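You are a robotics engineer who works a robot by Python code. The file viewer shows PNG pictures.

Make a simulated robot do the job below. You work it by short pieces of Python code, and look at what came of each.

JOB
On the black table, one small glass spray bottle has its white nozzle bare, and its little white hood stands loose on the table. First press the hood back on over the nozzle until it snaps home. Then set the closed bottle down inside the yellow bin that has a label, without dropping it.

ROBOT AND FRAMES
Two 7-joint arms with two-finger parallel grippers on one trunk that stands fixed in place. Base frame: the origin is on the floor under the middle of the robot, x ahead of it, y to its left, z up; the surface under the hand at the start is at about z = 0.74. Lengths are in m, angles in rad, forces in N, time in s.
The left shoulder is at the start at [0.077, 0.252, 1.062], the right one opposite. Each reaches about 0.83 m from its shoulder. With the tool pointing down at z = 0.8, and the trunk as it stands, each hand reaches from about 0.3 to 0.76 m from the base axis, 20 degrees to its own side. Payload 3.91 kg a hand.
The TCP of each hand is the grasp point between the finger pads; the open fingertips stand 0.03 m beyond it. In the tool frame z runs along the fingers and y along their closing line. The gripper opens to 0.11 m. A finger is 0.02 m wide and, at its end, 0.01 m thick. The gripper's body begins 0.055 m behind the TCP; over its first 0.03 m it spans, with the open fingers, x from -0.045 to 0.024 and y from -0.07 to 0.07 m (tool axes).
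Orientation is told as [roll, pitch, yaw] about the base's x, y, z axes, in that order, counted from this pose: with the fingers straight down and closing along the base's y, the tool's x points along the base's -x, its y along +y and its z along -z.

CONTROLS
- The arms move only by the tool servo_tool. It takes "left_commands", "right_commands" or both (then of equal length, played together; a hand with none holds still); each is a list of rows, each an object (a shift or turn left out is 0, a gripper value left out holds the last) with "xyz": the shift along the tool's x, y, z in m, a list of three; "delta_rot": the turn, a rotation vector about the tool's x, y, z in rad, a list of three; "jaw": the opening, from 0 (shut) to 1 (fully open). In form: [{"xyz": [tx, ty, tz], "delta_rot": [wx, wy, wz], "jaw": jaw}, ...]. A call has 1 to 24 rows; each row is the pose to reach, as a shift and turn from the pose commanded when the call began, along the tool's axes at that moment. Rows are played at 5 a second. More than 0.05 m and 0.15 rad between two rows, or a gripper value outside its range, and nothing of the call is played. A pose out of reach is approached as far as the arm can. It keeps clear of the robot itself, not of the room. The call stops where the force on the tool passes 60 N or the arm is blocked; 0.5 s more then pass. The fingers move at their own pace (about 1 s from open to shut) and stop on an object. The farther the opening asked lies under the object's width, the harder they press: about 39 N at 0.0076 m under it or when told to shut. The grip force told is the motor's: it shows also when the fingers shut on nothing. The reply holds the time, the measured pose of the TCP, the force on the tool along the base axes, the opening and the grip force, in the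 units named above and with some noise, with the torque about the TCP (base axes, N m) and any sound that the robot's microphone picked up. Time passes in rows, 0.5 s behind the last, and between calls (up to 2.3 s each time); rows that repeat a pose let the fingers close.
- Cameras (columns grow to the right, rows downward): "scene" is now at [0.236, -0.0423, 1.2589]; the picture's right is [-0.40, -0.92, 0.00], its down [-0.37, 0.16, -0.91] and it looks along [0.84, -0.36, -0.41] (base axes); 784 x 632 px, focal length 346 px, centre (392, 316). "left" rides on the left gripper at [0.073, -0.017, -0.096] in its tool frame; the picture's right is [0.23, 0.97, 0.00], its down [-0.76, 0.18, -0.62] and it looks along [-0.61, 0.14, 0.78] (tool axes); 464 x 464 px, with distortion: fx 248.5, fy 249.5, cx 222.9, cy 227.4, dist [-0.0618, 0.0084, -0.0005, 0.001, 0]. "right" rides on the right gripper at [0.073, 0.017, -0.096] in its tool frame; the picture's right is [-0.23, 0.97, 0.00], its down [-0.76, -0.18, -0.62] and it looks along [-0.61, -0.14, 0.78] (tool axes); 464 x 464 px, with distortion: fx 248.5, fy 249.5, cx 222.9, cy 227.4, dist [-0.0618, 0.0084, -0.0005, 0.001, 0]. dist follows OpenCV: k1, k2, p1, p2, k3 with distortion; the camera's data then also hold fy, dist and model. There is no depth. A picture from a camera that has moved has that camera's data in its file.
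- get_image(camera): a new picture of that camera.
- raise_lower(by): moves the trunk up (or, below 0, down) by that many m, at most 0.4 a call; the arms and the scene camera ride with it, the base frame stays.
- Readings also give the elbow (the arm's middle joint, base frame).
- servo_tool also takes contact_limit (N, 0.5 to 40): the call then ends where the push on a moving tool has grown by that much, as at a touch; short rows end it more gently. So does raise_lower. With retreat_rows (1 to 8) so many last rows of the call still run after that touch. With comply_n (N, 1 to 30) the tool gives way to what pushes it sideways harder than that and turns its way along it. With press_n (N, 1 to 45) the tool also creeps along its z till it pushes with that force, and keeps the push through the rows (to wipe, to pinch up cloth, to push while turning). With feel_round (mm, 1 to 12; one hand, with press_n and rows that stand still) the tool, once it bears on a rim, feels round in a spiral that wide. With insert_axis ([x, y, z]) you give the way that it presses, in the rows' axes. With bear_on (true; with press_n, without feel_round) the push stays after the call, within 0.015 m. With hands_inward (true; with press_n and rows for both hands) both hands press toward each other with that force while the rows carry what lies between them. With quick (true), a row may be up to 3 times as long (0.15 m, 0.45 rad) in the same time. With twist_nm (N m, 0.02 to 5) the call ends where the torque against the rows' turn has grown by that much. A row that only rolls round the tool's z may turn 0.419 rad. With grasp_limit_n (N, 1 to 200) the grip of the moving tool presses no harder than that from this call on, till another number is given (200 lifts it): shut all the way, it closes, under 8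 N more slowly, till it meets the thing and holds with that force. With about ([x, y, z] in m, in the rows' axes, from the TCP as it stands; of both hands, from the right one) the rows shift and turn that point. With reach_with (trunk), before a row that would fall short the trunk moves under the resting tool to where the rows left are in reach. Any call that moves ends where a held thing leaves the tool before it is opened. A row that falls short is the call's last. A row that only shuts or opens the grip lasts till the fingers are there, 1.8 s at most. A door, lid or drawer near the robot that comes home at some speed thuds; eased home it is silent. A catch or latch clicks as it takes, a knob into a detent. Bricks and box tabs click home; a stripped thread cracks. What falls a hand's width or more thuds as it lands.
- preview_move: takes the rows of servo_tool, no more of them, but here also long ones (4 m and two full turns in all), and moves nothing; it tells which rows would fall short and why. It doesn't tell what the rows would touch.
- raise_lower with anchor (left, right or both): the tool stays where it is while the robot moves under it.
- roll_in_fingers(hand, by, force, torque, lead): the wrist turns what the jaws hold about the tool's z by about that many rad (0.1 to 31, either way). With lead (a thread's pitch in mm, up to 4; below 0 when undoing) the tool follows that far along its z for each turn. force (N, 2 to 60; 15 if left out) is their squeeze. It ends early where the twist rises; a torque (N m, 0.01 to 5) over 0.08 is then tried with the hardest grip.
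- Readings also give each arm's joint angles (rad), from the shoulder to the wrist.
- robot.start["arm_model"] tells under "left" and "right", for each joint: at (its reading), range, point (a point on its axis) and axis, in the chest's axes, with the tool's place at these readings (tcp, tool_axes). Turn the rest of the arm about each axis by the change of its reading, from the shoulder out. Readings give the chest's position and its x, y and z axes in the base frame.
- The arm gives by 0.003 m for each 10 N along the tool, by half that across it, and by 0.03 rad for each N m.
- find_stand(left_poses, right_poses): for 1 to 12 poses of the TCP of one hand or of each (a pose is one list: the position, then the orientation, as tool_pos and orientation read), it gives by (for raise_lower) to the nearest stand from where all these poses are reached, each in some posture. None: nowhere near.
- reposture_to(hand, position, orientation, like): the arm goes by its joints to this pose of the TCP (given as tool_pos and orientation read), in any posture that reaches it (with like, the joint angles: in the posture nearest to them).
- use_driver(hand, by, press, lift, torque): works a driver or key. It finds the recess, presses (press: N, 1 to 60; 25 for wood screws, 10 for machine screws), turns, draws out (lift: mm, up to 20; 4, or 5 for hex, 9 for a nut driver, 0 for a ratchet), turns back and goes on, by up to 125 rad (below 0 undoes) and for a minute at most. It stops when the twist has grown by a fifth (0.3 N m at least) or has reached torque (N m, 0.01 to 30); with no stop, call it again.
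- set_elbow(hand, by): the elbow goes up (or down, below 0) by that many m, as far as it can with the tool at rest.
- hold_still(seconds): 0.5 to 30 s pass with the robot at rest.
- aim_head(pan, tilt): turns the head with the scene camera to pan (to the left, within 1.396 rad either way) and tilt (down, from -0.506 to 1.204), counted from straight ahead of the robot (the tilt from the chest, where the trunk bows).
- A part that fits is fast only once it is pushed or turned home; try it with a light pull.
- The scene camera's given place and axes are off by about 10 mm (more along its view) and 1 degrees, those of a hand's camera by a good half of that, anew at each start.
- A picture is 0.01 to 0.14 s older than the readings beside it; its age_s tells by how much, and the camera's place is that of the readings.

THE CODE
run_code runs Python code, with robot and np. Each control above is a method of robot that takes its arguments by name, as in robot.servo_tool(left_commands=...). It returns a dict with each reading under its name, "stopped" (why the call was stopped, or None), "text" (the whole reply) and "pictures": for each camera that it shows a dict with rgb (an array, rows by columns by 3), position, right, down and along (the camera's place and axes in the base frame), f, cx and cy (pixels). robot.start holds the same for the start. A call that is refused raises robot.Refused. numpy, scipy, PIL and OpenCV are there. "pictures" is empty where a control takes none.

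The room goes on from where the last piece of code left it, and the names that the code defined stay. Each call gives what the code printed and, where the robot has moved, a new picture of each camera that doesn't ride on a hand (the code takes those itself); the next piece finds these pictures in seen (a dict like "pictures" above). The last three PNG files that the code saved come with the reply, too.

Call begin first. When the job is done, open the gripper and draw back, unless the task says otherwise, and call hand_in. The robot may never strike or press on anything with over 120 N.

Request:
begin()

```text
The code runs in /workdir/runs/start0.
t: 0.0
left_tool_pos: [0.3634, 0.0478, 1.1304]
left_orientation: [-0.001, 0.0, 0.001]
left_ft_force: [0.5, 0.1, 0.4]
left_wrist_torque: [-0.05, -0.04, -0.06]
left_grip_width: 0.1101
left_gripper_force: 0.1
left_joint angles: [2.449, 0.283, -1.082, 1.838, -1.082, 2.011, -1.396]
left_elbow: [0.383, 0.3183, 1.1791]
right_tool_pos: [0.411, -0.3862, 1.0953]
right_orientation: [0.0, 0.0, 0.0]
right_ft_force: [-0.3, 0.8, 0.6]
right_wrist_torque: [-0.03, 0.0, 0.0]
right_grip_width: 0.1101
right_gripper_force: 0.1
right_joint angles: [0.4, 2.168, 0.475, 1.887, 2.213, -1.616, 0.524]
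right_elbow: [0.1352, -0.5192, 1.253]
trunk travel left (down, up): [-0.325, 0.189]
chest position: [0.061, 0.0004, 1.0731]
chest axes: [[0.8457, 0.0002, -0.5337], [-0.0002, 1.0, 0.0], [0.5337, 0.0001, 0.8457]]
head pan, tilt: [-0.41, 0.419]
at 0 s; pictures: scene
```

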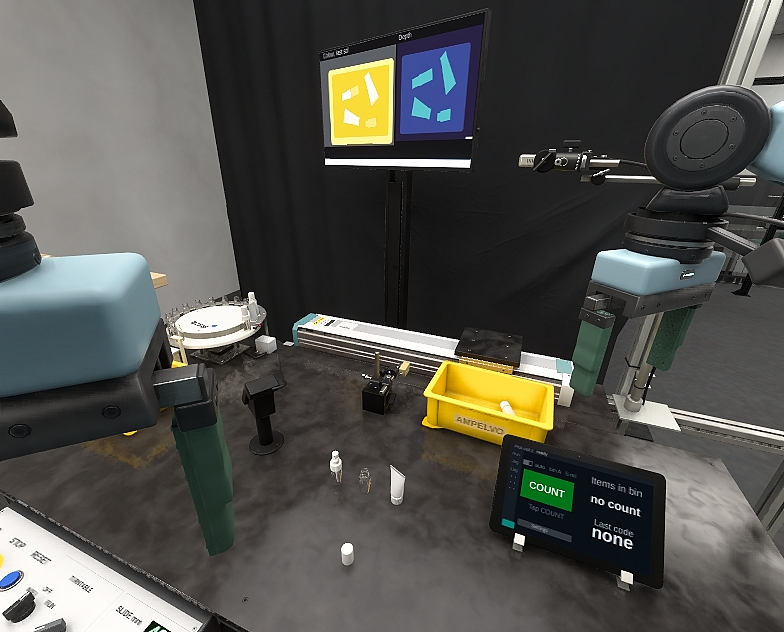

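```python
from PIL import Image
import cv2, json
print({k:v for k,v in robot.start.items() if k not in ('pictures','text')})
def save(im,name,crop=None,s=1):
    a=im['rgb'] if isinstance(im,dict) else im
    if crop: a=a[crop[1]:crop[3],crop[0]:crop[2]]
    if s!=1: a=cv2.resize(a,None,fx=s,fy=s,interpolation=cv2.INTER_CUBIC)
    Image.fromarray(a).save(name)
S=robot.start['pictures']['scene']
print({k:v for k,v in S.items() if k!='rgb'})
save(S,'a.png',(290,340,570,590),4)
L=robot.get_image(camera='left');R=robot.get_image(camera='right')
print(L['text'])
L=L['pictures']['left'];R=R['pictures']['right']
print({k:v for k,v in R.items() if k!='rgb'})
save(L,'l.png',s=2);save(R,'r.png',s=2)
```

```text
{'stopped': None, 't': 0.0, 'left_tool_pos': [0.3634, 0.0478, 1.1304], 'left_orientation': [-0.001, 0.0, 0.001], 'left_ft_force': [0.5, 0.1, 0.4], 'left_wrist_torque': [-0.05, -0.04, -0.06], 'left_grip_width': 0.1101, 'left_gripper_force': 0.1, 'left_joint angles': [2.449, 0.283, -1.082, 1.838, -1.082, 2.011, -1.396], 'left_elbow': [0.383, 0.3183, 1.1791], 'right_tool_pos': [0.411, -0.3862, 1.0953], 'right_orientation': [0.0, 0.0, 0.0], 'right_ft_force': [-0.3, 0.8, 0.6], 'right_wrist_torque': [-0.03, 0.0, 0.0], 'right_grip_width': 0.1101, 'right_gripper_force': 0.1, 'right_joint angles': [0.4, 2.168, 0.475, 1.887, 2.213, -1.616, 0.524], 'right_elbow': [0.1352, -0.5192, 1.253], 'trunk travel left (down, up)': [-0.325, 0.189], 'chest position': [0.061, 0.0004, 1.0731], 'chest axes': [[0.8457, 0.0002, -0.5337], [-0.0002, 1.0, 0.0], [0.5337, 0.0001, 0.8457]], 'head pan, tilt': [-0.41, 0.419], 'arm_model': {'left': {'at': [2.44852, 0.28274, -1.08176, 1.83818, -1.08263, 2.00992, -1.39679], 'range': [[-1.15192, 2.96706], [-0.40143, 2.56563], [-2.56563, 2.56563], [0.03491, 2.51327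], [-2.86234, 2.86234], [-2.00713, 2.00713], [-3.00197, 3.00197]], 'point': [[0.02, 0.182, 0.0], [0.02, 0.252, 0.0], [0.0813, 0.2799, 0.0738], [0.2181, 0.3194, 0.2605], [0.1989, 0.2332, 0.313], [0.124, 0.047, 0.3709], [0.1533, 0.0469, 0.3244]], 'axis': [[0.0, -1.0, 0.0], [-0.7692, 0.0, 0.6389], [-0.6136, -0.279, -0.7387], [0.7628, -0.4511, -0.4632], [0.3589, 0.8913, -0.2771], [0.8329, -0.1717, 0.5261], [-0.534, 0.0009, 0.8455]], 'slides': [False, False, False, False, False, False, False], 'tcp': [0.2254, 0.0468, 0.2103], 'tool_axes': [[-0.8455, -0.0015, -0.5339], [-0.0008, 1.0, -0.0016], [0.534, -0.0009, -0.8455]]}, 'right': {'at': [0.4002, 2.16735, 0.47456, 1.88583, 2.21238, -1.616, 0.5243], 'range': [[-1.15192, 2.96706], [-0.40143, 2.56563], [-2.56563, 2.56563], [0.03491, 2.51327], [-2.86234, 2.86234], [-2.00713, 2.00713], [-3.00197, 3.00197]], 'point': [[0.02, -0.182, 0.0], [0.02, -0.252, 0.0], [-0.0019, -0.3346, 0.0517], [-0.0327, -0.5196, 0.193], [0.0368, -0.4916, 0.2634], [0.1844, -0.3871, 0.3679], [0.2138, -0.3871, 0.3214]], 'axis': [[0.0, -1.0, 0.0], [-0.921, 0.0, -0.3895], [-0.2189, -0.8273, 0.5174], [-0.7075, 0.4997, 0.4997], [0.7067, 0.5005, 0.5001], [0.4235, -0.8655, 0.2676], [0.5343, 0.0001, -0.8453]], 'slides': [False, False, False, False, False, False, False], 'tcp': [0.2859, -0.3871, 0.2073], 'tool_axes': [[-0.8453, -0.0004, -0.5343], [-0.0003, 1.0, -0.0001], [0.5343, 0.0001, -0.8453]]}}}
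{'position': array([ 0.236 , -0.0423,  1.2589]), 'right': array([-0.3987, -0.9171,  0.    ]), 'down': array([-0.3737,  0.1625, -0.9132]), 'along': array([ 0.8375, -0.3641, -0.4075]), 'f': 346.0, 'cx': 392.0, 'cy': 316.0, 'age_s': 0.033}
taken
{'position': array([ 0.3422, -0.3701,  1.1902]), 'right': array([2.271e-01, 9.739e-01, 6.000e-04]), 'down': array([ 0.7612, -0.1778,  0.6237]), 'along': array([ 0.6075, -0.1411, -0.7816]), 'f': 248.5, 'cx': 222.9, 'cy': 227.4, 'fy': 249.5, 'dist': array([-0.0618,  0.0084, -0.0005,  0.001 ,  0.    ]), 'model': 'radial', 'age_s': 0.043}
at 0 s; pictures: a.png, l.png, r.png
```

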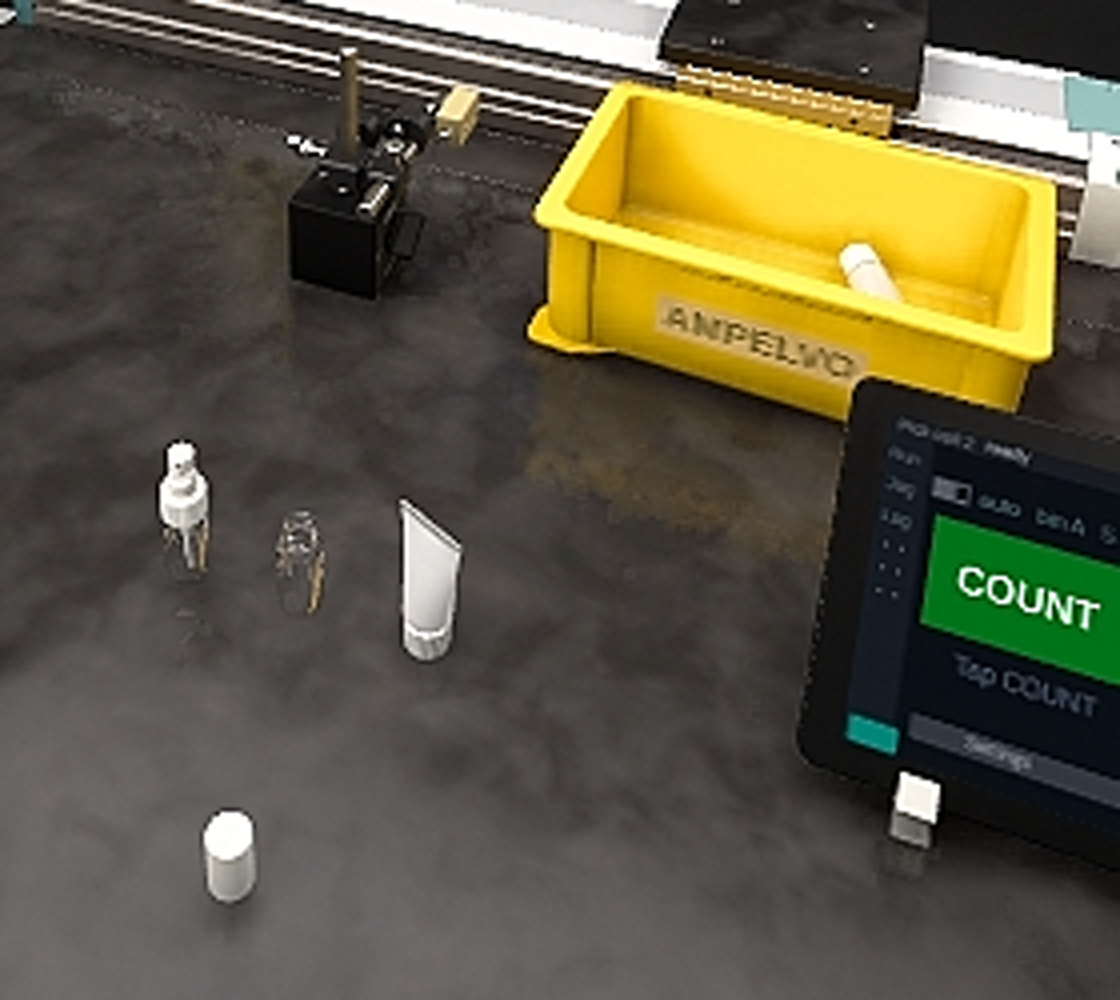

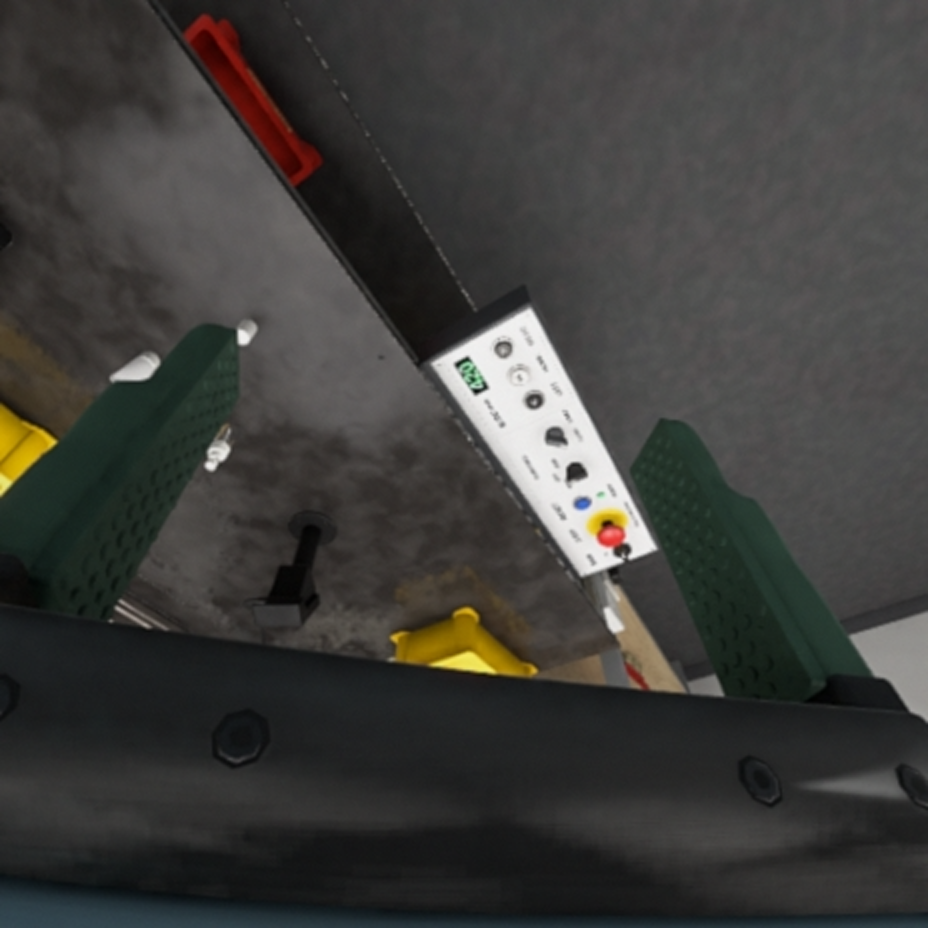

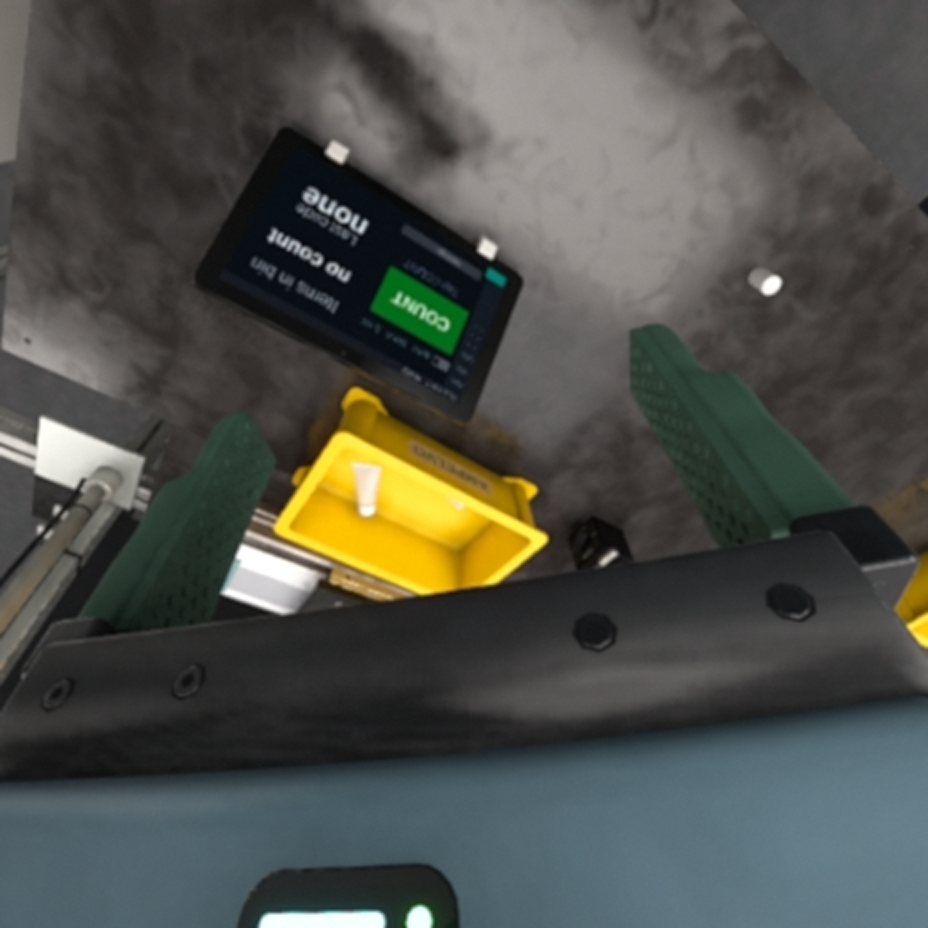

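```python
from scipy.spatial.transform import Rotation as Rot
def ray(P,u,v):
    f=P['f'];fy=P.get('fy',f)
    if 'dist' in P:
        K=np.array([[f,0,P['cx']],[0,fy,P['cy']],[0,0,1]])
        x,y=cv2.undistortPoints(np.array([[[u,v]]],float),K,np.array(P['dist'],float))[0,0]
    else: x=(u-P['cx'])/f;y=(v-P['cy'])/fy
    d=np.array(P['along'])+x*np.array(P['right'])+y*np.array(P['down'])
    return np.array(P['position']),d/np.linalg.norm(d)
def onz(P,u,v,z):
    o,d=ray(P,u,v);return o+d*(z-o[2])/d[2]
def tri(*obs):
    A=np.zeros((3,3));b=np.zeros(3);rs=[]
    for P,u,v in obs:
        o,d=ray(P,u,v);M=np.eye(3)-np.outer(d,d);A+=M;b+=M@o;rs.append((o,M))
    p=np.linalg.solve(A,b)
    return p,[round(float(np.linalg.norm(M@(p-o))),4) for o,M in rs]
def proj(P,p):
    q=np.array(p)-P['position'];c=np.array([q@P['right'],q@P['down'],q@P['along']])
    x,y=c[:2]/c[2]
    if 'dist' in P:
        k1,k2,p1,p2,k3=P['dist'];r=x*x+y*y;g=1+k1*r+k2*r*r
        x,y=x*g+2*p1*x*y+p2*(r+2*x*x),y*g+p1*(r+2*y*y)+2*p2*x*y
    return np.array([P['cx']+P['f']*x,P['cy']+P.get('fy',P['f'])*y])
np.set_printoptions(precision=4,suppress=True)
print('hood top',tri((S,347.5,548.5),(R,385,142),(L,122,168)))
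print('nozzle top',tri((S,335.3,452.5),(L,104.5,233)))
for n,uv in dict(hood=(347.5,561),bottle=(336.5,482),vial=(365,490),tube=(397,501),binFL=(423,424),scan=(267,441),tabFL=(518,549),tabFR=(625,590),blk=(376,412)).items(): print(n,onz(S,*uv,0.74))
for n,a,b in [('binrim FL',(424,394),(273,269.5)),('binrim FR',(553,429),(171,216)),('binrim BR',(554,385),(137,263)),('tabTL',(505,434),(235,210)),('tabTR',(666,474),(97,138))]:
    print(n,tri((S,*a),(R,*b)))
print('BL',onz(S,444,360,0.82))
```

```text
hood top (array([ 0.5542, -0.1174,  0.7531]), [0.0073, 0.0027, 0.006])
nozzle top (array([ 0.6272, -0.1195,  0.8686]), [0.0051, 0.0051])
hood [ 0.5432 -0.1068  0.74  ]
bottle [ 0.6791 -0.1276  0.74  ]
vial [ 0.6435 -0.1685  0.74  ]
tube [ 0.6021 -0.2106  0.74  ]
binFL [ 0.7493 -0.3387  0.74  ]
scan [ 0.8317 -0.0241  0.74  ]
tabFL [ 0.4596 -0.341   0.74  ]
tabFR [ 0.3613 -0.4338  0.74  ]
blk [ 0.8266 -0.2595  0.74  ]
binrim FL (array([ 0.7848, -0.3554,  0.7984]), [0.0072, 0.0072])
binrim FR (array([ 0.5968, -0.5373,  0.7874]), [0.0055, 0.0055])
binrim BR (array([ 0.718 , -0.6726,  0.774 ]), [0.0058, 0.0058])
tabTL (array([ 0.5853, -0.4058,  0.8304]), [0.0029, 0.0029])
tabTR (array([ 0.4205, -0.5818,  0.8216]), [0.0018, 0.0018])
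BL [ 0.8479 -0.4457  0.82  ]
at 0 s; pictures: none, as the robot has not moved
```

```python
r=robot.aim_head(pan=-0.25,tilt=0.85);print(r['text']);print(r['pictures'].keys())
S2=robot.get_image(camera='scene')['pictures']['scene'];save(S2,'a.png',s=1.5)
r=robot.aim_head(pan=0.45,tilt=0.5)
S3=robot.get_image(camera='scene')['pictures']['scene'];save(S3,'b.png',s=1.5)
r=robot.aim_head(pan=-0.3,tilt=0.75)
```

```text
t: 1.2
left_tool_pos: [0.3634, 0.0477, 1.1304]
left_orientation: [-0.001, 0.0, 0.001]
left_ft_force: [-0.2, 0.0, 0.1]
left_wrist_torque: [0.02, 0.02, 0.01]
left_grip_width: 0.1101
left_gripper_force: 0.0
left_joint angles: [2.449, 0.283, -1.082, 1.838, -1.082, 2.011, -1.396]
left_elbow: [0.383, 0.3183, 1.1791]
right_tool_pos: [0.411, -0.3863, 1.0953]
right_orientation: [0.0, 0.0, 0.0]
right_ft_force: [-0.2, -0.6, 1.1]
right_wrist_torque: [-0.02, 0.01, -0.02]
right_grip_width: 0.1101
right_gripper_force: 0.1
right_joint angles: [0.4, 2.168, 0.475, 1.887, 2.213, -1.616, 0.524]
right_elbow: [0.1364, -0.5216, 1.2547]
trunk travel left (down, up): [-0.325, 0.189]
chest position: [0.061, 0.0004, 1.0731]
chest axes: [[0.8457, 0.0, -0.5337], [0.0, 1.0, 0.0], [0.5337, 0.0, 0.8457]]
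head pan, tilt: [-0.316, 0.679]
cut short: leg 1
dict_keys([])
at 4 s; pictures: scene, a.png, b.png
```

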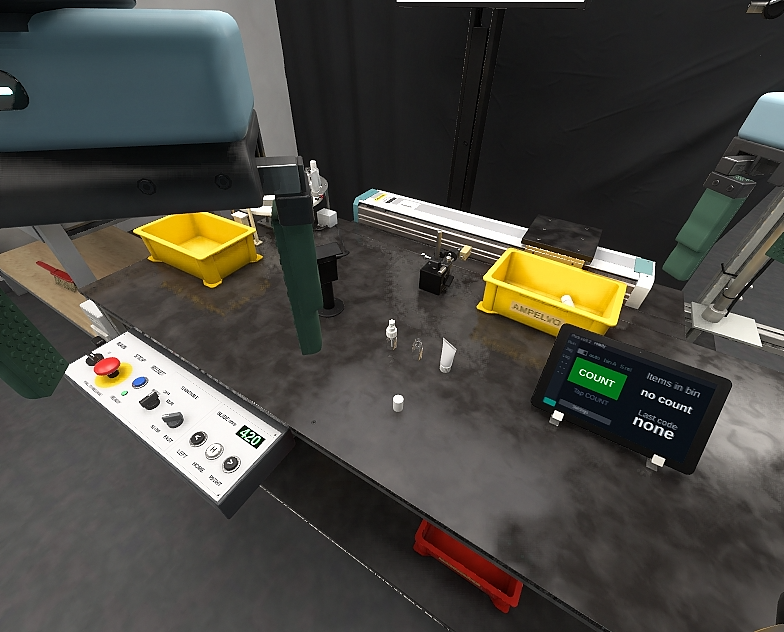

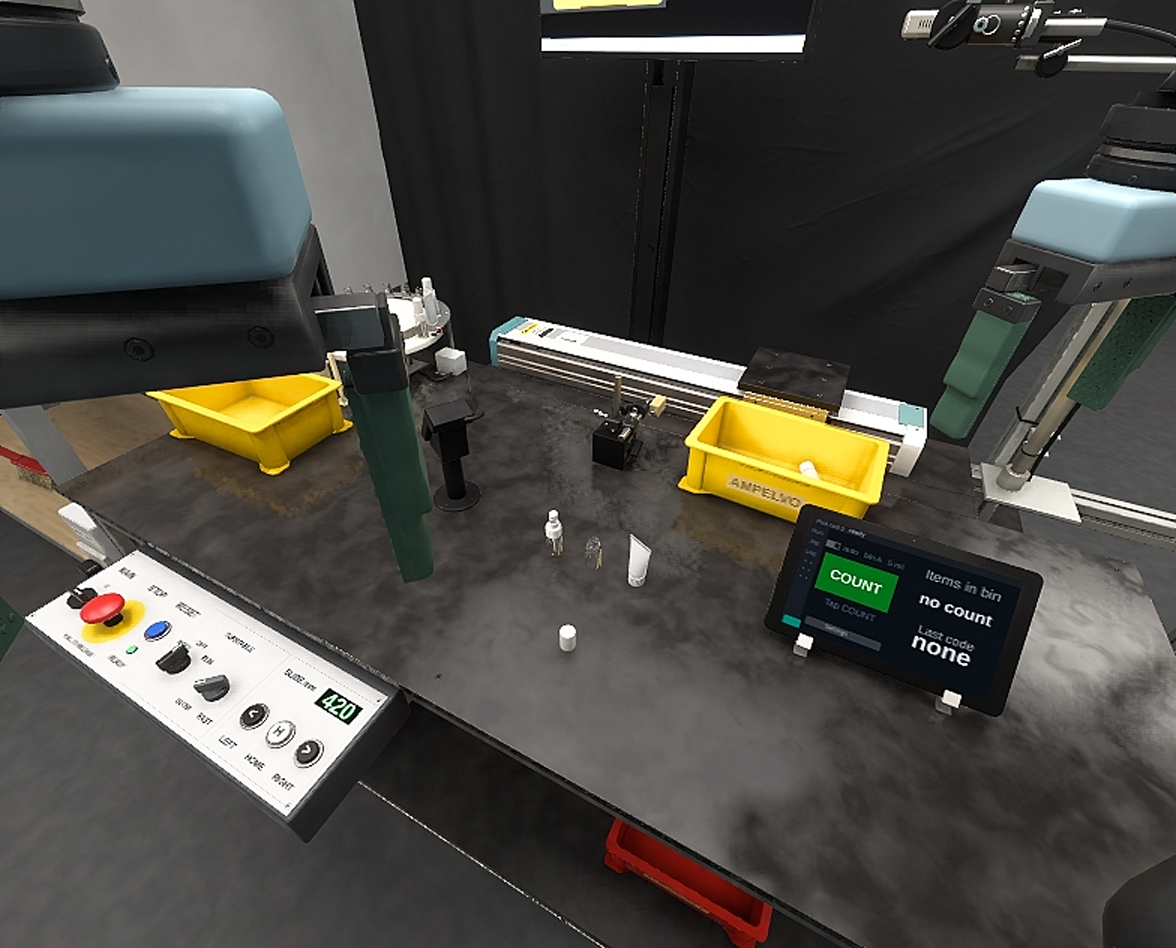

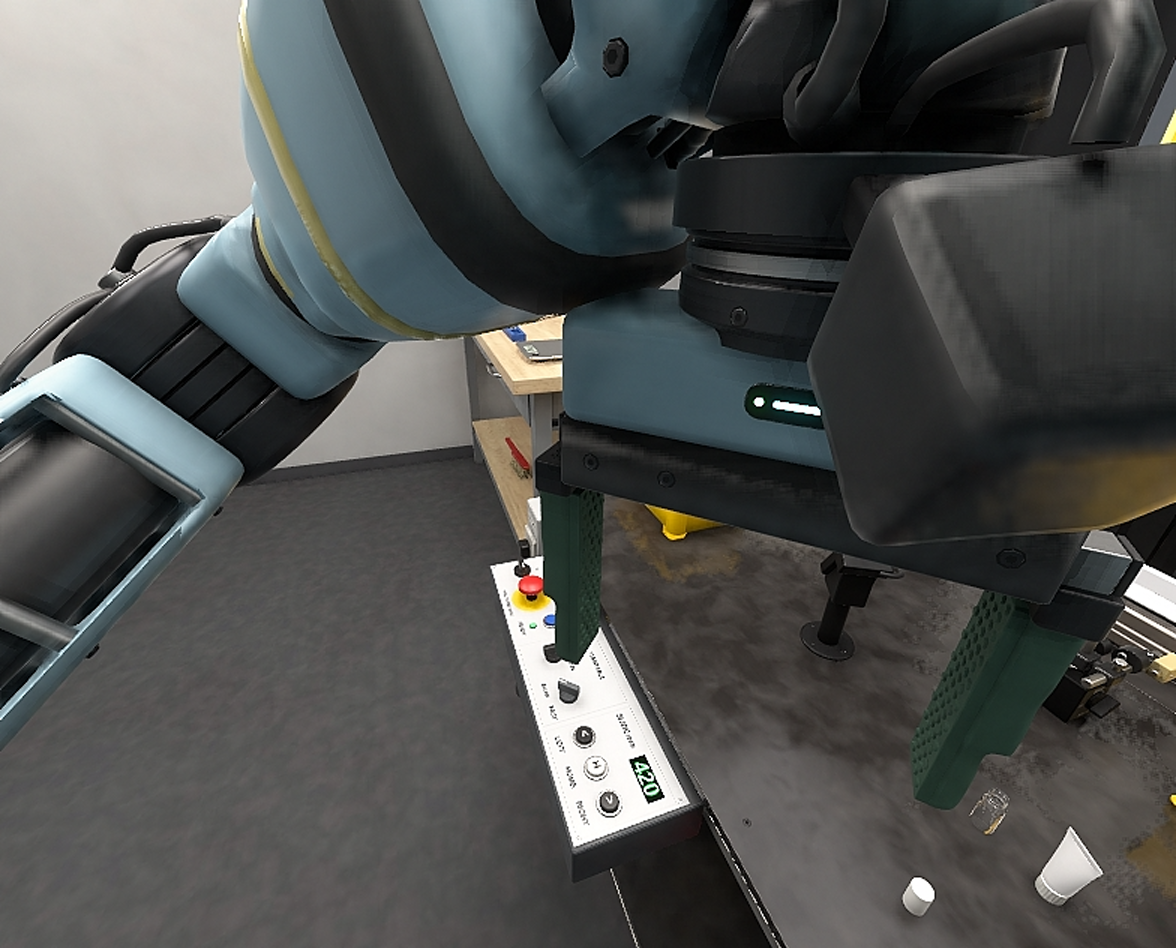

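```python
R0=np.diag([-1.,1,-1])
def o2R(o): return Rot.from_euler('xyz',o).as_matrix()@R0
def R2o(R): return Rot.from_matrix(R@R0).as_euler('xyz')
ST={'r':None}
def brief(r,hands=('left','right')):
    ST['r']=r
    for h in hands:
        print(h,r[h+'_tool_pos'],r[h+'_orientation'],'F',r[h+'_ft_force'],'T',r[h+'_wrist_torque'],'w',r[h+'_grip_width'],'g',r[h+'_gripper_force'],'elb',r[h+'_elbow'])
    skip=('t:','left_','right_','trunk travel','chest','head pan')
    ex=[l for l in r['text'].split('\n') if not l.startswith(skip)]
    print('t',r['t'],'stopped',r['stopped'],ex)
def state():
    r=robot.hold_still(seconds=0.5);ST['r']=r;return r
def pose(h):
    r=ST['r'];return np.array(r[h+'_tool_pos']),o2R(r[h+'_orientation'])
def rows_to(h,p,o=None,step=0.03,rstep=0.1,jaw=None,n=None):
    p0,Ra=pose(h);Rb=Ra if o is None else o2R(o)
    d=Ra.T@(np.array(p)-p0);w=Rot.from_matrix(Ra.T@Rb).as_rotvec()
    n=n or max(1,int(np.ceil(max(np.linalg.norm(d)/step,np.linalg.norm(w)/rstep))))
    rows=[{'xyz':(d*(i+1)/n).tolist(),'delta_rot':(w*(i+1)/n).tolist()} for i in range(n)]
    if jaw is not None:
        for x in rows:x['jaw']=jaw
    return rows
def move(h,p,o=None,step=0.03,rstep=0.1,jaw=None,quiet=False,**kw):
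    rows=rows_to(h,p,o,step,rstep,jaw)
    while len(rows)>23:
        r=robot.servo_tool(**{h+'_commands':rows[:20]},**kw);ST['r']=r
        if r['stopped']: brief(r,(h,));return r
        rows=rows_to(h,p,o,step,rstep,jaw)
    rows.append(rows[-1])
    r=robot.servo_tool(**{h+'_commands':rows},**kw);ST['r']=r
    if not quiet or r['stopped']: brief(r,(h,))
    return r
def shift(h,d,step=0.01,jaw=None,quiet=False,**kw):
    p0,_=pose(h);return move(h,p0+np.array(d),None,step=step,jaw=jaw,quiet=quiet,**kw)
def prev(h,p,o): 
    r=robot.preview_move(**{h+'_commands':rows_to(h,p,o,n=6)});print(r['text'])
def pic(c):
    P=robot.get_image(camera=c)['pictures'][c]
    if c!='scene': P['tcp'],P['R']=pose(c)
    return P
state()
move('left',[0.42,0.25,1.08],[0,0,0])
prev('right',[0.55,-0.11,0.86],[0,0,0])
prev('right',[0.67,-0.12,0.80],[0,0,0])
prev('right',[0.67,-0.12,0.80],[0,0,0.8])
prev('right',[0.72,-0.47,0.80],[0,0,0])
prev('right',[0.72,-0.47,0.80],[0,0,-0.8])
prev('left',[0.67,-0.12,0.77],[0,-0.9,-1.0])
```

```text
left [0.4206, 0.2486, 1.0802] [-0.001, 0.0, 0.001] F [-0.7, 0.7, 0.3] T [0.0, 0.01, 0.03] w 0.1101 g 0.0 elb [0.2808, 0.4994, 1.1534]
t 6.8 stopped None ["left joints allow a turn about the tool's z of: [1.047, -5.061]"]
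right hand would fall short: row 6 (row 6: joint 2 at its end (1 is at the shoulder); short by 0.052 m and 0.0 rad; another posture of the arm reaches the last pose; with reach_with the robot looks for a place from which the rows are in reach)
right hand would fall short: row 5, 6 (row 5: joint 2 at its end (1 is at the shoulder); short by 0.058 m and 0.0 rad; another posture of the arm reaches the last pose; with reach_with the robot looks for a place from which the rows are in reach)
right hand would fall short: row 5, 6 (row 5: joint 2 at its end (1 is at the shoulder); short by 0.058 m and 0.105 rad; another posture of the arm reaches the last pose; with reach_with the robot looks for a place from which the rows are in reach)
right hand would fall short: row 6 (row 6: joint 2 at its end (1 is at the shoulder); short by 0.067 m and 0.0 rad; no clear posture reaches the last pose from here; with reach_with the robot looks for a place from which the rows are in reach)
right hand would fall short: row 6 (row 6: joint 2 at its end (1 is at the shoulder); short by 0.067 m and 0.122 rad; no clear posture reaches the last pose from here; with reach_with the robot looks for a place from which the rows are in reach)
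left hand would fall short: row 6 (row 6: joint 7 at its end (1 is at the shoulder); short by 0.016 m and 0.035 rad; another posture of the arm reaches the last pose; with reach_with the robot looks for a place from which the rows are in reach)
at 7 s; pictures: scene
```

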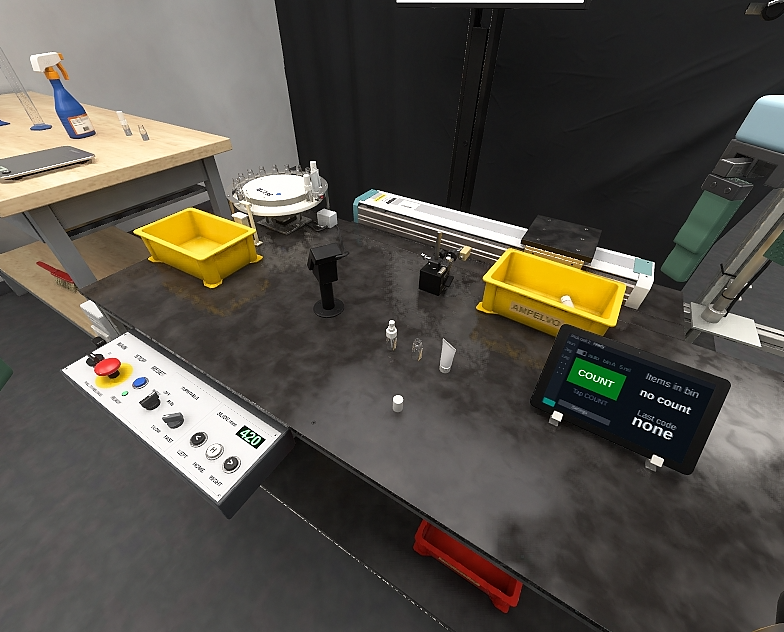

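```python
AM=robot.start['arm_model']
def chest():
    r=ST['r'];return np.array(r['chest position']),np.array(r['chest axes']).T
def fk(h,q,ch=None):
    m=AM[h];T=np.eye(4);pts=[]
    for i in range(7):
        a=np.array(m['axis'][i]);a=a/np.linalg.norm(a);p=np.array(m['point'][i])
        pts.append(T[:3,:3]@p+T[:3,3])
        Rr=Rot.from_rotvec(a*(q[i]-m['at'][i])).as_matrix();Ti=np.eye(4);Ti[:3,:3]=Rr;Ti[:3,3]=p-Rr@p;T=T@Ti
    c,C=ch or chest()
    p=T[:3,:3]@np.array(m['tcp'])+T[:3,3];Rt=T[:3,:3]@np.array(m['tool_axes']).T
    return c+C@p,C@Rt,np.array([c+C@x for x in pts])
for h in('left','right'):
    p,Rr,pts=fk(h,ST['r'][h+'_joint angles']);print(p,R2o(Rr),pts[3],ST['r'][h+'_tool_pos'])
from scipy.optimize import least_squares
def ik(h,p,o,n=25,ch=None,seed=0):
    rg=np.array(AM[h]['range']);rng=np.random.default_rng(seed);Rb=o2R(o);out=[]
    mid=rg.mean(1);half=(rg[:,1]-rg[:,0])/2
    for k in range(n):
        q0=rng.uniform(rg[:,0]+.1,rg[:,1]-.1)
        def f(q):
            a,Ra,_=fk(h,q,ch);return np.r_[(a-p)*10,Rot.from_matrix(Ra.T@Rb).as_rotvec()*2,0.02*((q-mid)/half)**3]
        s=least_squares(f,q0,bounds=(rg[:,0],rg[:,1]),max_nfev=60)
        if np.linalg.norm(s.fun[:6])<0.02 and not any(np.linalg.norm(s.x-x)<0.4 for x in out): out.append(s.x)
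    for q in out: print('  q',q.round(2),'margin',np.min(half-abs(q-mid)).round(2),'elb',fk(h,q,ch)[2][3].round(2))
    return out
for p,o in [([0.55,-0.11,0.77],[0,0,0]),([0.67,-0.12,0.82],[0,0,0]),([0.67,-0.12,0.82],[0,0,0.7]),([0.72,-0.47,0.82],[0,0,-0.7])]:
    print(p,o);ik('right',np.array(p),o,n=12)
print(robot.find_stand(right_poses=[[0.55,-0.11,0.77,0,0,0],[0.67,-0.12,0.82,0,0,0],[0.72,-0.47,0.82,0,0,-0.7]])['text'])
print(robot.find_stand(right_poses=[[0.72,-0.47,0.82,0,-0.3,-0.7]])['text'])
```

```text
[0.4199 0.2495 1.0803] [-0.0015 -0.0005  0.0031] [0.2827 0.4999 1.1523] [0.4206, 0.2486, 1.0802]
[ 0.412  -0.3867  1.0952] [0.0003 0.0002 0.0002] [ 0.1351 -0.5195  1.2543] [0.411, -0.3865, 1.0951]
[0.55, -0.11, 0.77] [0, 0, 0]
  q [ 2.1   0.42 -1.84  1.52  1.56 -1.29  1.11] margin 0.72 elb [ 0.39 -0.36  1.05]
  q [ 2.02  0.44 -1.72  1.52 -1.67  1.37 -2.04] margin 0.63 elb [ 0.39 -0.36  1.02]
  q [ 1.9   0.44 -1.55  1.52  1.37 -1.49  1.09] margin 0.52 elb [ 0.38 -0.37  0.99]
[0.67, -0.12, 0.82] [0, 0, 0]
  q [ 2.05  0.18 -1.59  0.82  1.54 -1.49  0.65] margin 0.52 elb [ 0.41 -0.28  1.04]
  q [ 2.08  0.18 -1.66  0.82 -1.55  1.46 -2.49] margin 0.51 elb [ 0.41 -0.28  1.04]
[0.67, -0.12, 0.82] [0, 0, 0.7]
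  q [ 2.3   0.08 -2.28  0.82 -0.94  1.21  3.  ] margin 0.0 elb [ 0.41 -0.26  1.1 ]
  q [ 1.81  0.11 -0.96  0.82 -2.2   1.74  3.  ] margin 0.0 elb [ 0.4  -0.26  0.98]
  q [ 2.03  0.18 -1.54  0.82  1.49 -1.51 -0.05] margin 0.49 elb [ 0.41 -0.28  1.03]
[0.72, -0.47, 0.82] [0, 0, -0.7]
by: None
by: -0.2
at 7 s; pictures: scene
```

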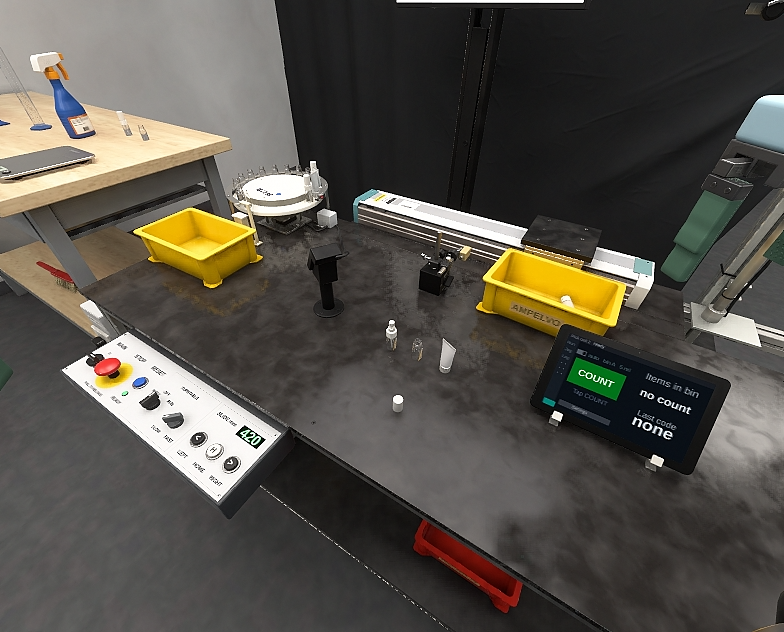

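```python
sol=ik('right',np.array([0.45,-0.25,1.02]),[0,0,0],n=20)
sol2=ik('right',np.array([0.45,-0.30,1.08]),[0,0,0],n=20)
Sx=pic('scene')
print(tri((S,522,160),(S2,607,16)))
```

```text
q [-0.22  2.28  1.05  1.98 -1.08  1.49 -2.18] margin 0.29 elb [ 0.25 -0.49  1.22]
  q [ 2.47  0.93 -1.52  1.98 -1.26  1.78 -2.06] margin 0.23 elb [ 0.29 -0.5   1.14]
  q [ 2.46  0.93 -1.52  1.98  1.88 -1.78  1.09] margin 0.23 elb [ 0.29 -0.5   1.14]
  q [-0.23  2.27  1.06  1.98  2.05 -1.5   0.97] margin 0.29 elb [ 0.25 -0.49  1.22]
  q [-0.03  2.23  0.94  1.87 -0.99  1.62 -2.36] margin 0.33 elb [ 0.22 -0.5   1.24]
  q [ 2.58  1.   -1.49  1.87 -1.19  1.92 -2.19] margin 0.09 elb [ 0.26 -0.51  1.15]
  q [ 2.58  1.   -1.49  1.87  1.95 -1.92  0.95] margin 0.08 elb [ 0.26 -0.51  1.15]
  q [-0.03  2.23  0.95  1.87  2.15 -1.62  0.79] margin 0.33 elb [ 0.22 -0.5   1.24]
(array([ 0.8396, -0.5977,  1.2604]), [0.0034, 0.0034])
at 7 s; pictures: none, as the robot has not moved
```

```python
qa=np.array(ST['r']['right_joint angles']);qb=np.array([2.46,0.93,-1.52,1.98,1.88,-1.78,1.09])
for t in np.linspace(0,1,6):
    p,Rr,pts=fk('right',qa+(qb-qa)*t);print(p,pts[3],pts[5])
try:
    r=robot.reposture_to(hand='right',position=[0.45,-0.25,1.02],orientation=[0,0,0],like=qb.tolist());brief(r);print(r['right_joint angles'])
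except robot.Refused as e: print('refused',e)
```

```text
[ 0.412  -0.3867  1.0952] [ 0.1351 -0.5195  1.2543] [ 0.4121 -0.3868  1.2852]
[ 0.3786 -0.4561  1.0654] [ 0.0768 -0.5636  1.1829] [ 0.3678 -0.4876  1.2525]
[ 0.3809 -0.4508  1.0141] [ 0.0839 -0.5836  1.0998] [ 0.3703 -0.5152  1.1925]
[ 0.4114 -0.3886  0.9862] [ 0.1468 -0.5778  1.0506] [ 0.4132 -0.4663  1.1595]
[ 0.4387 -0.3077  0.9925] [ 0.2293 -0.5485  1.0635] [ 0.451  -0.364   1.1736]
[ 0.4508 -0.2497  1.0185] [ 0.2868 -0.5004  1.1367] [ 0.451  -0.2491  1.2085]
left [0.4208, 0.249, 1.0785] [-0.001, 0.0, 0.001] F [-0.5, -0.2, 0.4] T [-0.01, 0.02, 0.03] w 0.1101 g 0.1 elb [0.2858, 0.4978, 1.1537]
right [0.4504, -0.2508, 1.0189] [0.002, -0.001, -0.003] F [0.6, 0.7, 0.1] T [0.01, 0.03, -0.01] w 0.1101 g 0.1 elb [0.2912, -0.502, 1.123]
t 11.7 stopped None []
[2.402, 0.929, -1.433, 1.983, 1.868, -1.822, 1.107]
at 12 s; pictures: scene
```

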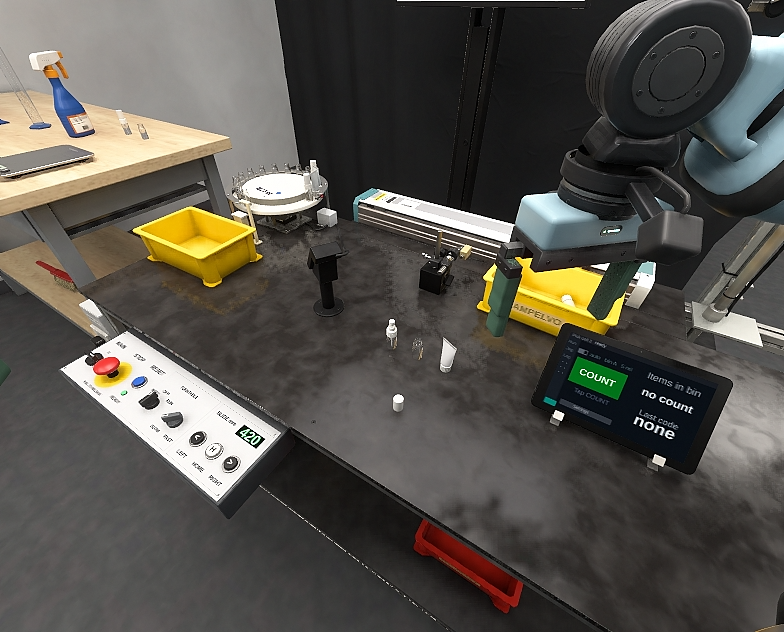

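```python
def saver(P,name,s=2,crop=None):
    # rotate 180 not applied; plain enlarge
    save(P,name,crop,s)
V=[]
move('right',[0.50,-0.15,0.92],[0,0,0]);V.append(pic('right'));save(V[-1],'a.png',s=2)
move('right',[0.58,-0.13,0.88],[0,0,0]);V.append(pic('right'));save(V[-1],'b.png',s=2)
move('right',[0.52,-0.11,0.83],[0,0,0]);V.append(pic('right'));save(V[-1],'c.png',s=2)
```

```text
right [0.4996, -0.1484, 0.9207] [-0.001, 0.003, 0.007] F [0.1, 0.4, 0.1] T [-0.01, 0.03, 0.01] w 0.1101 g 0.1 elb [0.3614, -0.4243, 1.0959]
t 13.2 stopped None ["right joints allow a turn about the tool's z of: [1.745, -4.189]"]
right [0.579, -0.1293, 0.8811] [-0.001, 0.0, -0.002] F [0.8, 0.3, -0.1] T [-0.03, -0.02, -0.01] w 0.1101 g 0.0 elb [0.3919, -0.3732, 1.0712]
t 14.4 stopped None ["right joints allow a turn about the tool's z of: [1.92, -4.014]"]
right [0.5201, -0.1115, 0.8308] [-0.002, -0.005, -0.002] F [-0.6, 0.1, -0.6] T [-0.02, 0.02, 0.03] w 0.1101 g 0.1 elb [0.3829, -0.3897, 1.0471]
t 15.4 stopped None ["right joints allow a turn about the tool's z of: [1.745, -4.189]"]
at 15 s; pictures: scene, a.png, b.png, c.png
```

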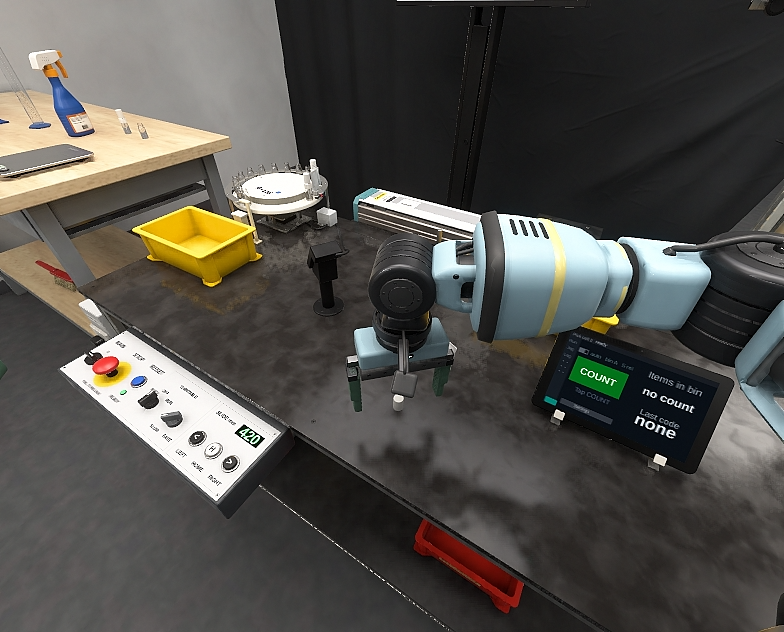

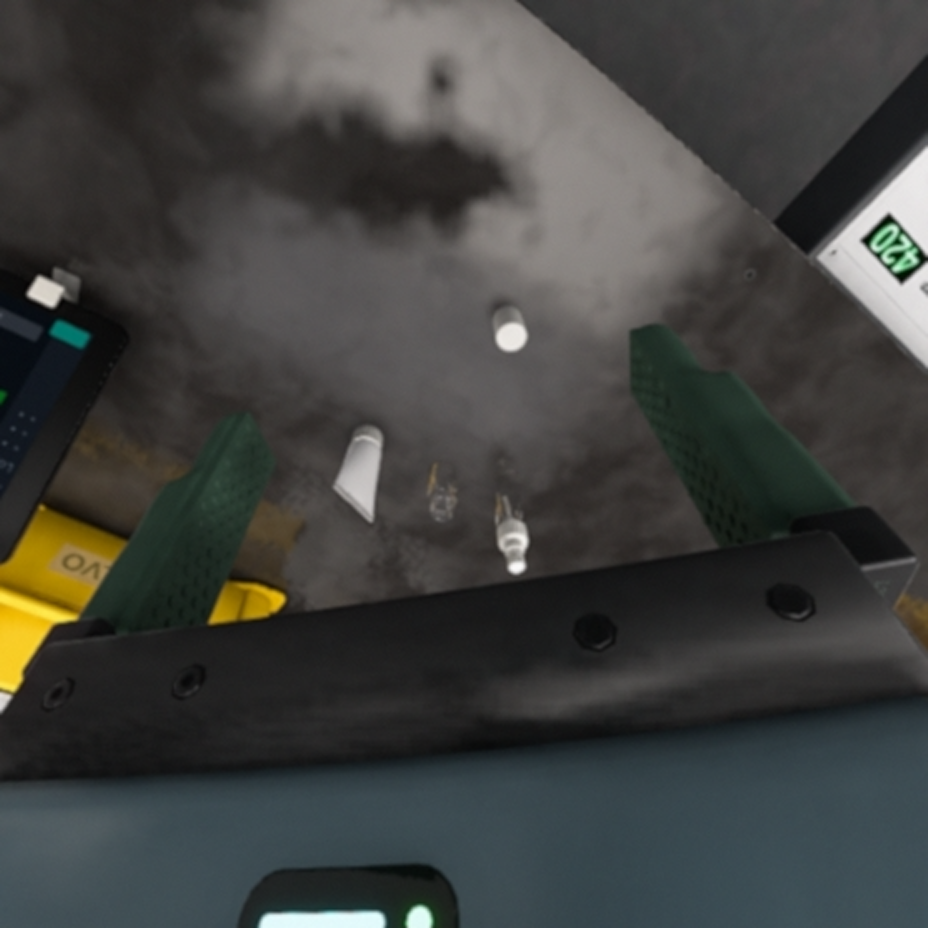

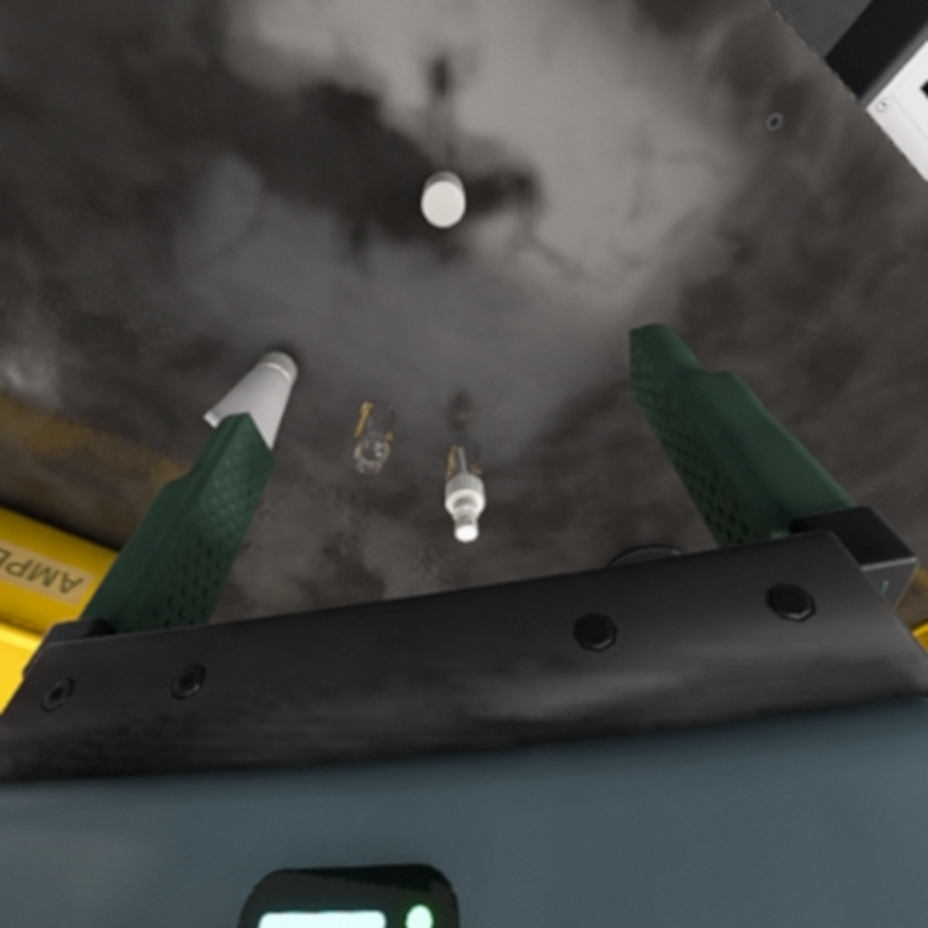

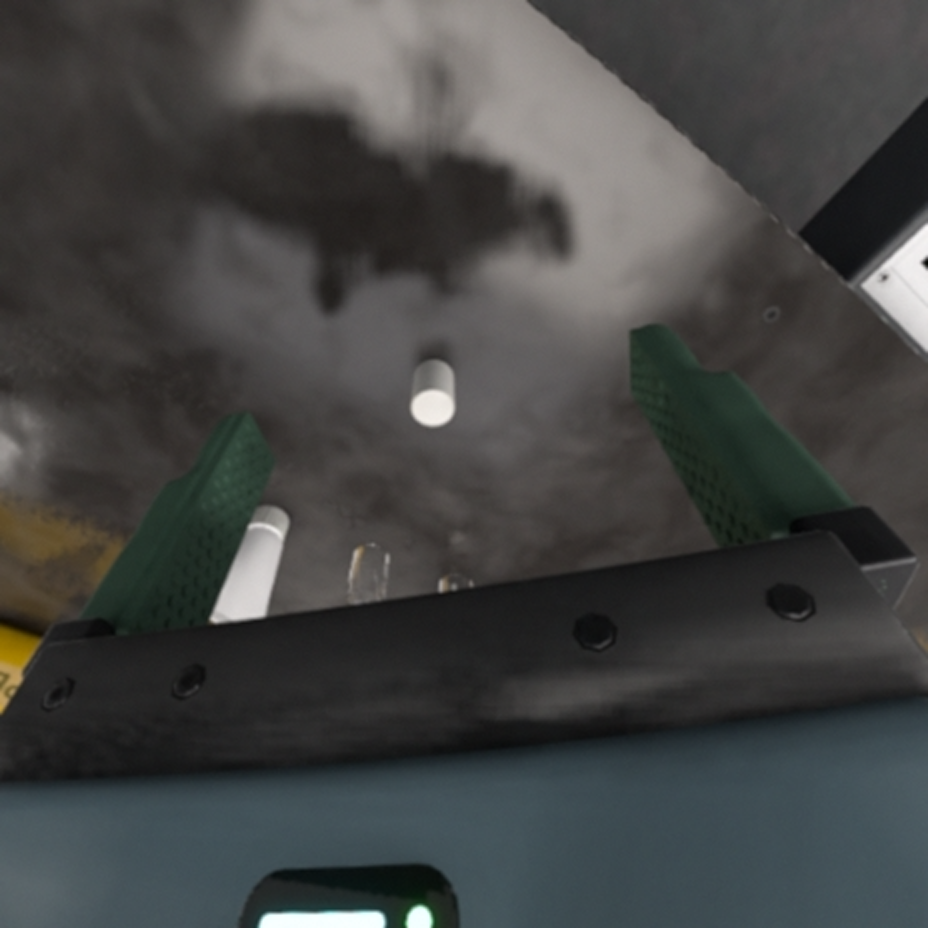

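```python
def c2(x): return (x+0.5)/2-0.5
print('hood',tri((V[0],c2(511),c2(336)),(V[1],c2(443),c2(204)),(V[2],c2(433),c2(408))))
print('noz',tri((V[0],c2(516),c2(566)),(V[1],c2(466),c2(533))))
print('screw',tri((V[0],c2(750),c2(274)),(V[1],c2(773),c2(121)),(V[2],c2(771),c2(314))))
def look(h,p,o):
    move(h,p,o,quiet=True);state();P=pic(h);return P
for p,o in [([0.55,-0.11,0.80],[0,0,0]),([0.55,-0.11,0.81],[0,0,0.8]),([0.55,-0.11,0.81],[0,0,1.55]),([0.58,-0.11,0.88],[0,0,1.55]),([0.64,-0.12,0.88],[0,0,1.55]),([0.66,-0.12,0.87],[0,0,0.8]),([0.65,-0.12,0.87],[0,0,0]),([0.62,-0.12,0.87],[0,0,-0.8]),([0.59,-0.12,0.88],[0,0,-1.5])]:
    V.append(look('right',p,o));print(V[-1]['tcp'],R2o(V[-1]['R']))
def sheet(Ps,name,cols=3,s=1):
    ims=[P['rgb'] if isinstance(P,dict) else P for P in Ps]
    while len(ims)%cols: ims.append(np.zeros_like(ims[0]))
    save(np.vstack([np.hstack(ims[i:i+cols]) for i in range(0,len(ims),cols)]),name,s=s)
sheet(V[3:],'a.png')
```

```text
hood (array([ 0.5491, -0.1248,  0.7642]), [0.0004, 0.0012, 0.0008])
noz (array([ 0.6784, -0.1454,  0.8157]), [0.0005, 0.0005])
screw (array([0.5519, 0.0131, 0.7398]), [0.0008, 0.0013, 0.0006])
[ 0.5493 -0.1092  0.799 ] [ 0.002  0.008 -0.003]
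[ 0.5516 -0.1118  0.8077] [ 0.002 -0.003  0.798]
[ 0.5499 -0.1087  0.8113] [-0.004  0.005  1.554]
[ 0.5794 -0.1107  0.8812] [-0.004 -0.005  1.554]
[ 0.6396 -0.1214  0.8779] [0.002 0.    1.549]
[ 0.6607 -0.1189  0.8707] [0.    0.006 0.8  ]
[ 0.6493 -0.1188  0.8703] [ 0.005 -0.004 -0.   ]
[ 0.6204 -0.1208  0.8702] [-0.005 -0.003 -0.803]
[ 0.5897 -0.1199  0.8797] [ 0.004  0.    -1.501]
at 35 s; pictures: scene, a.png
```

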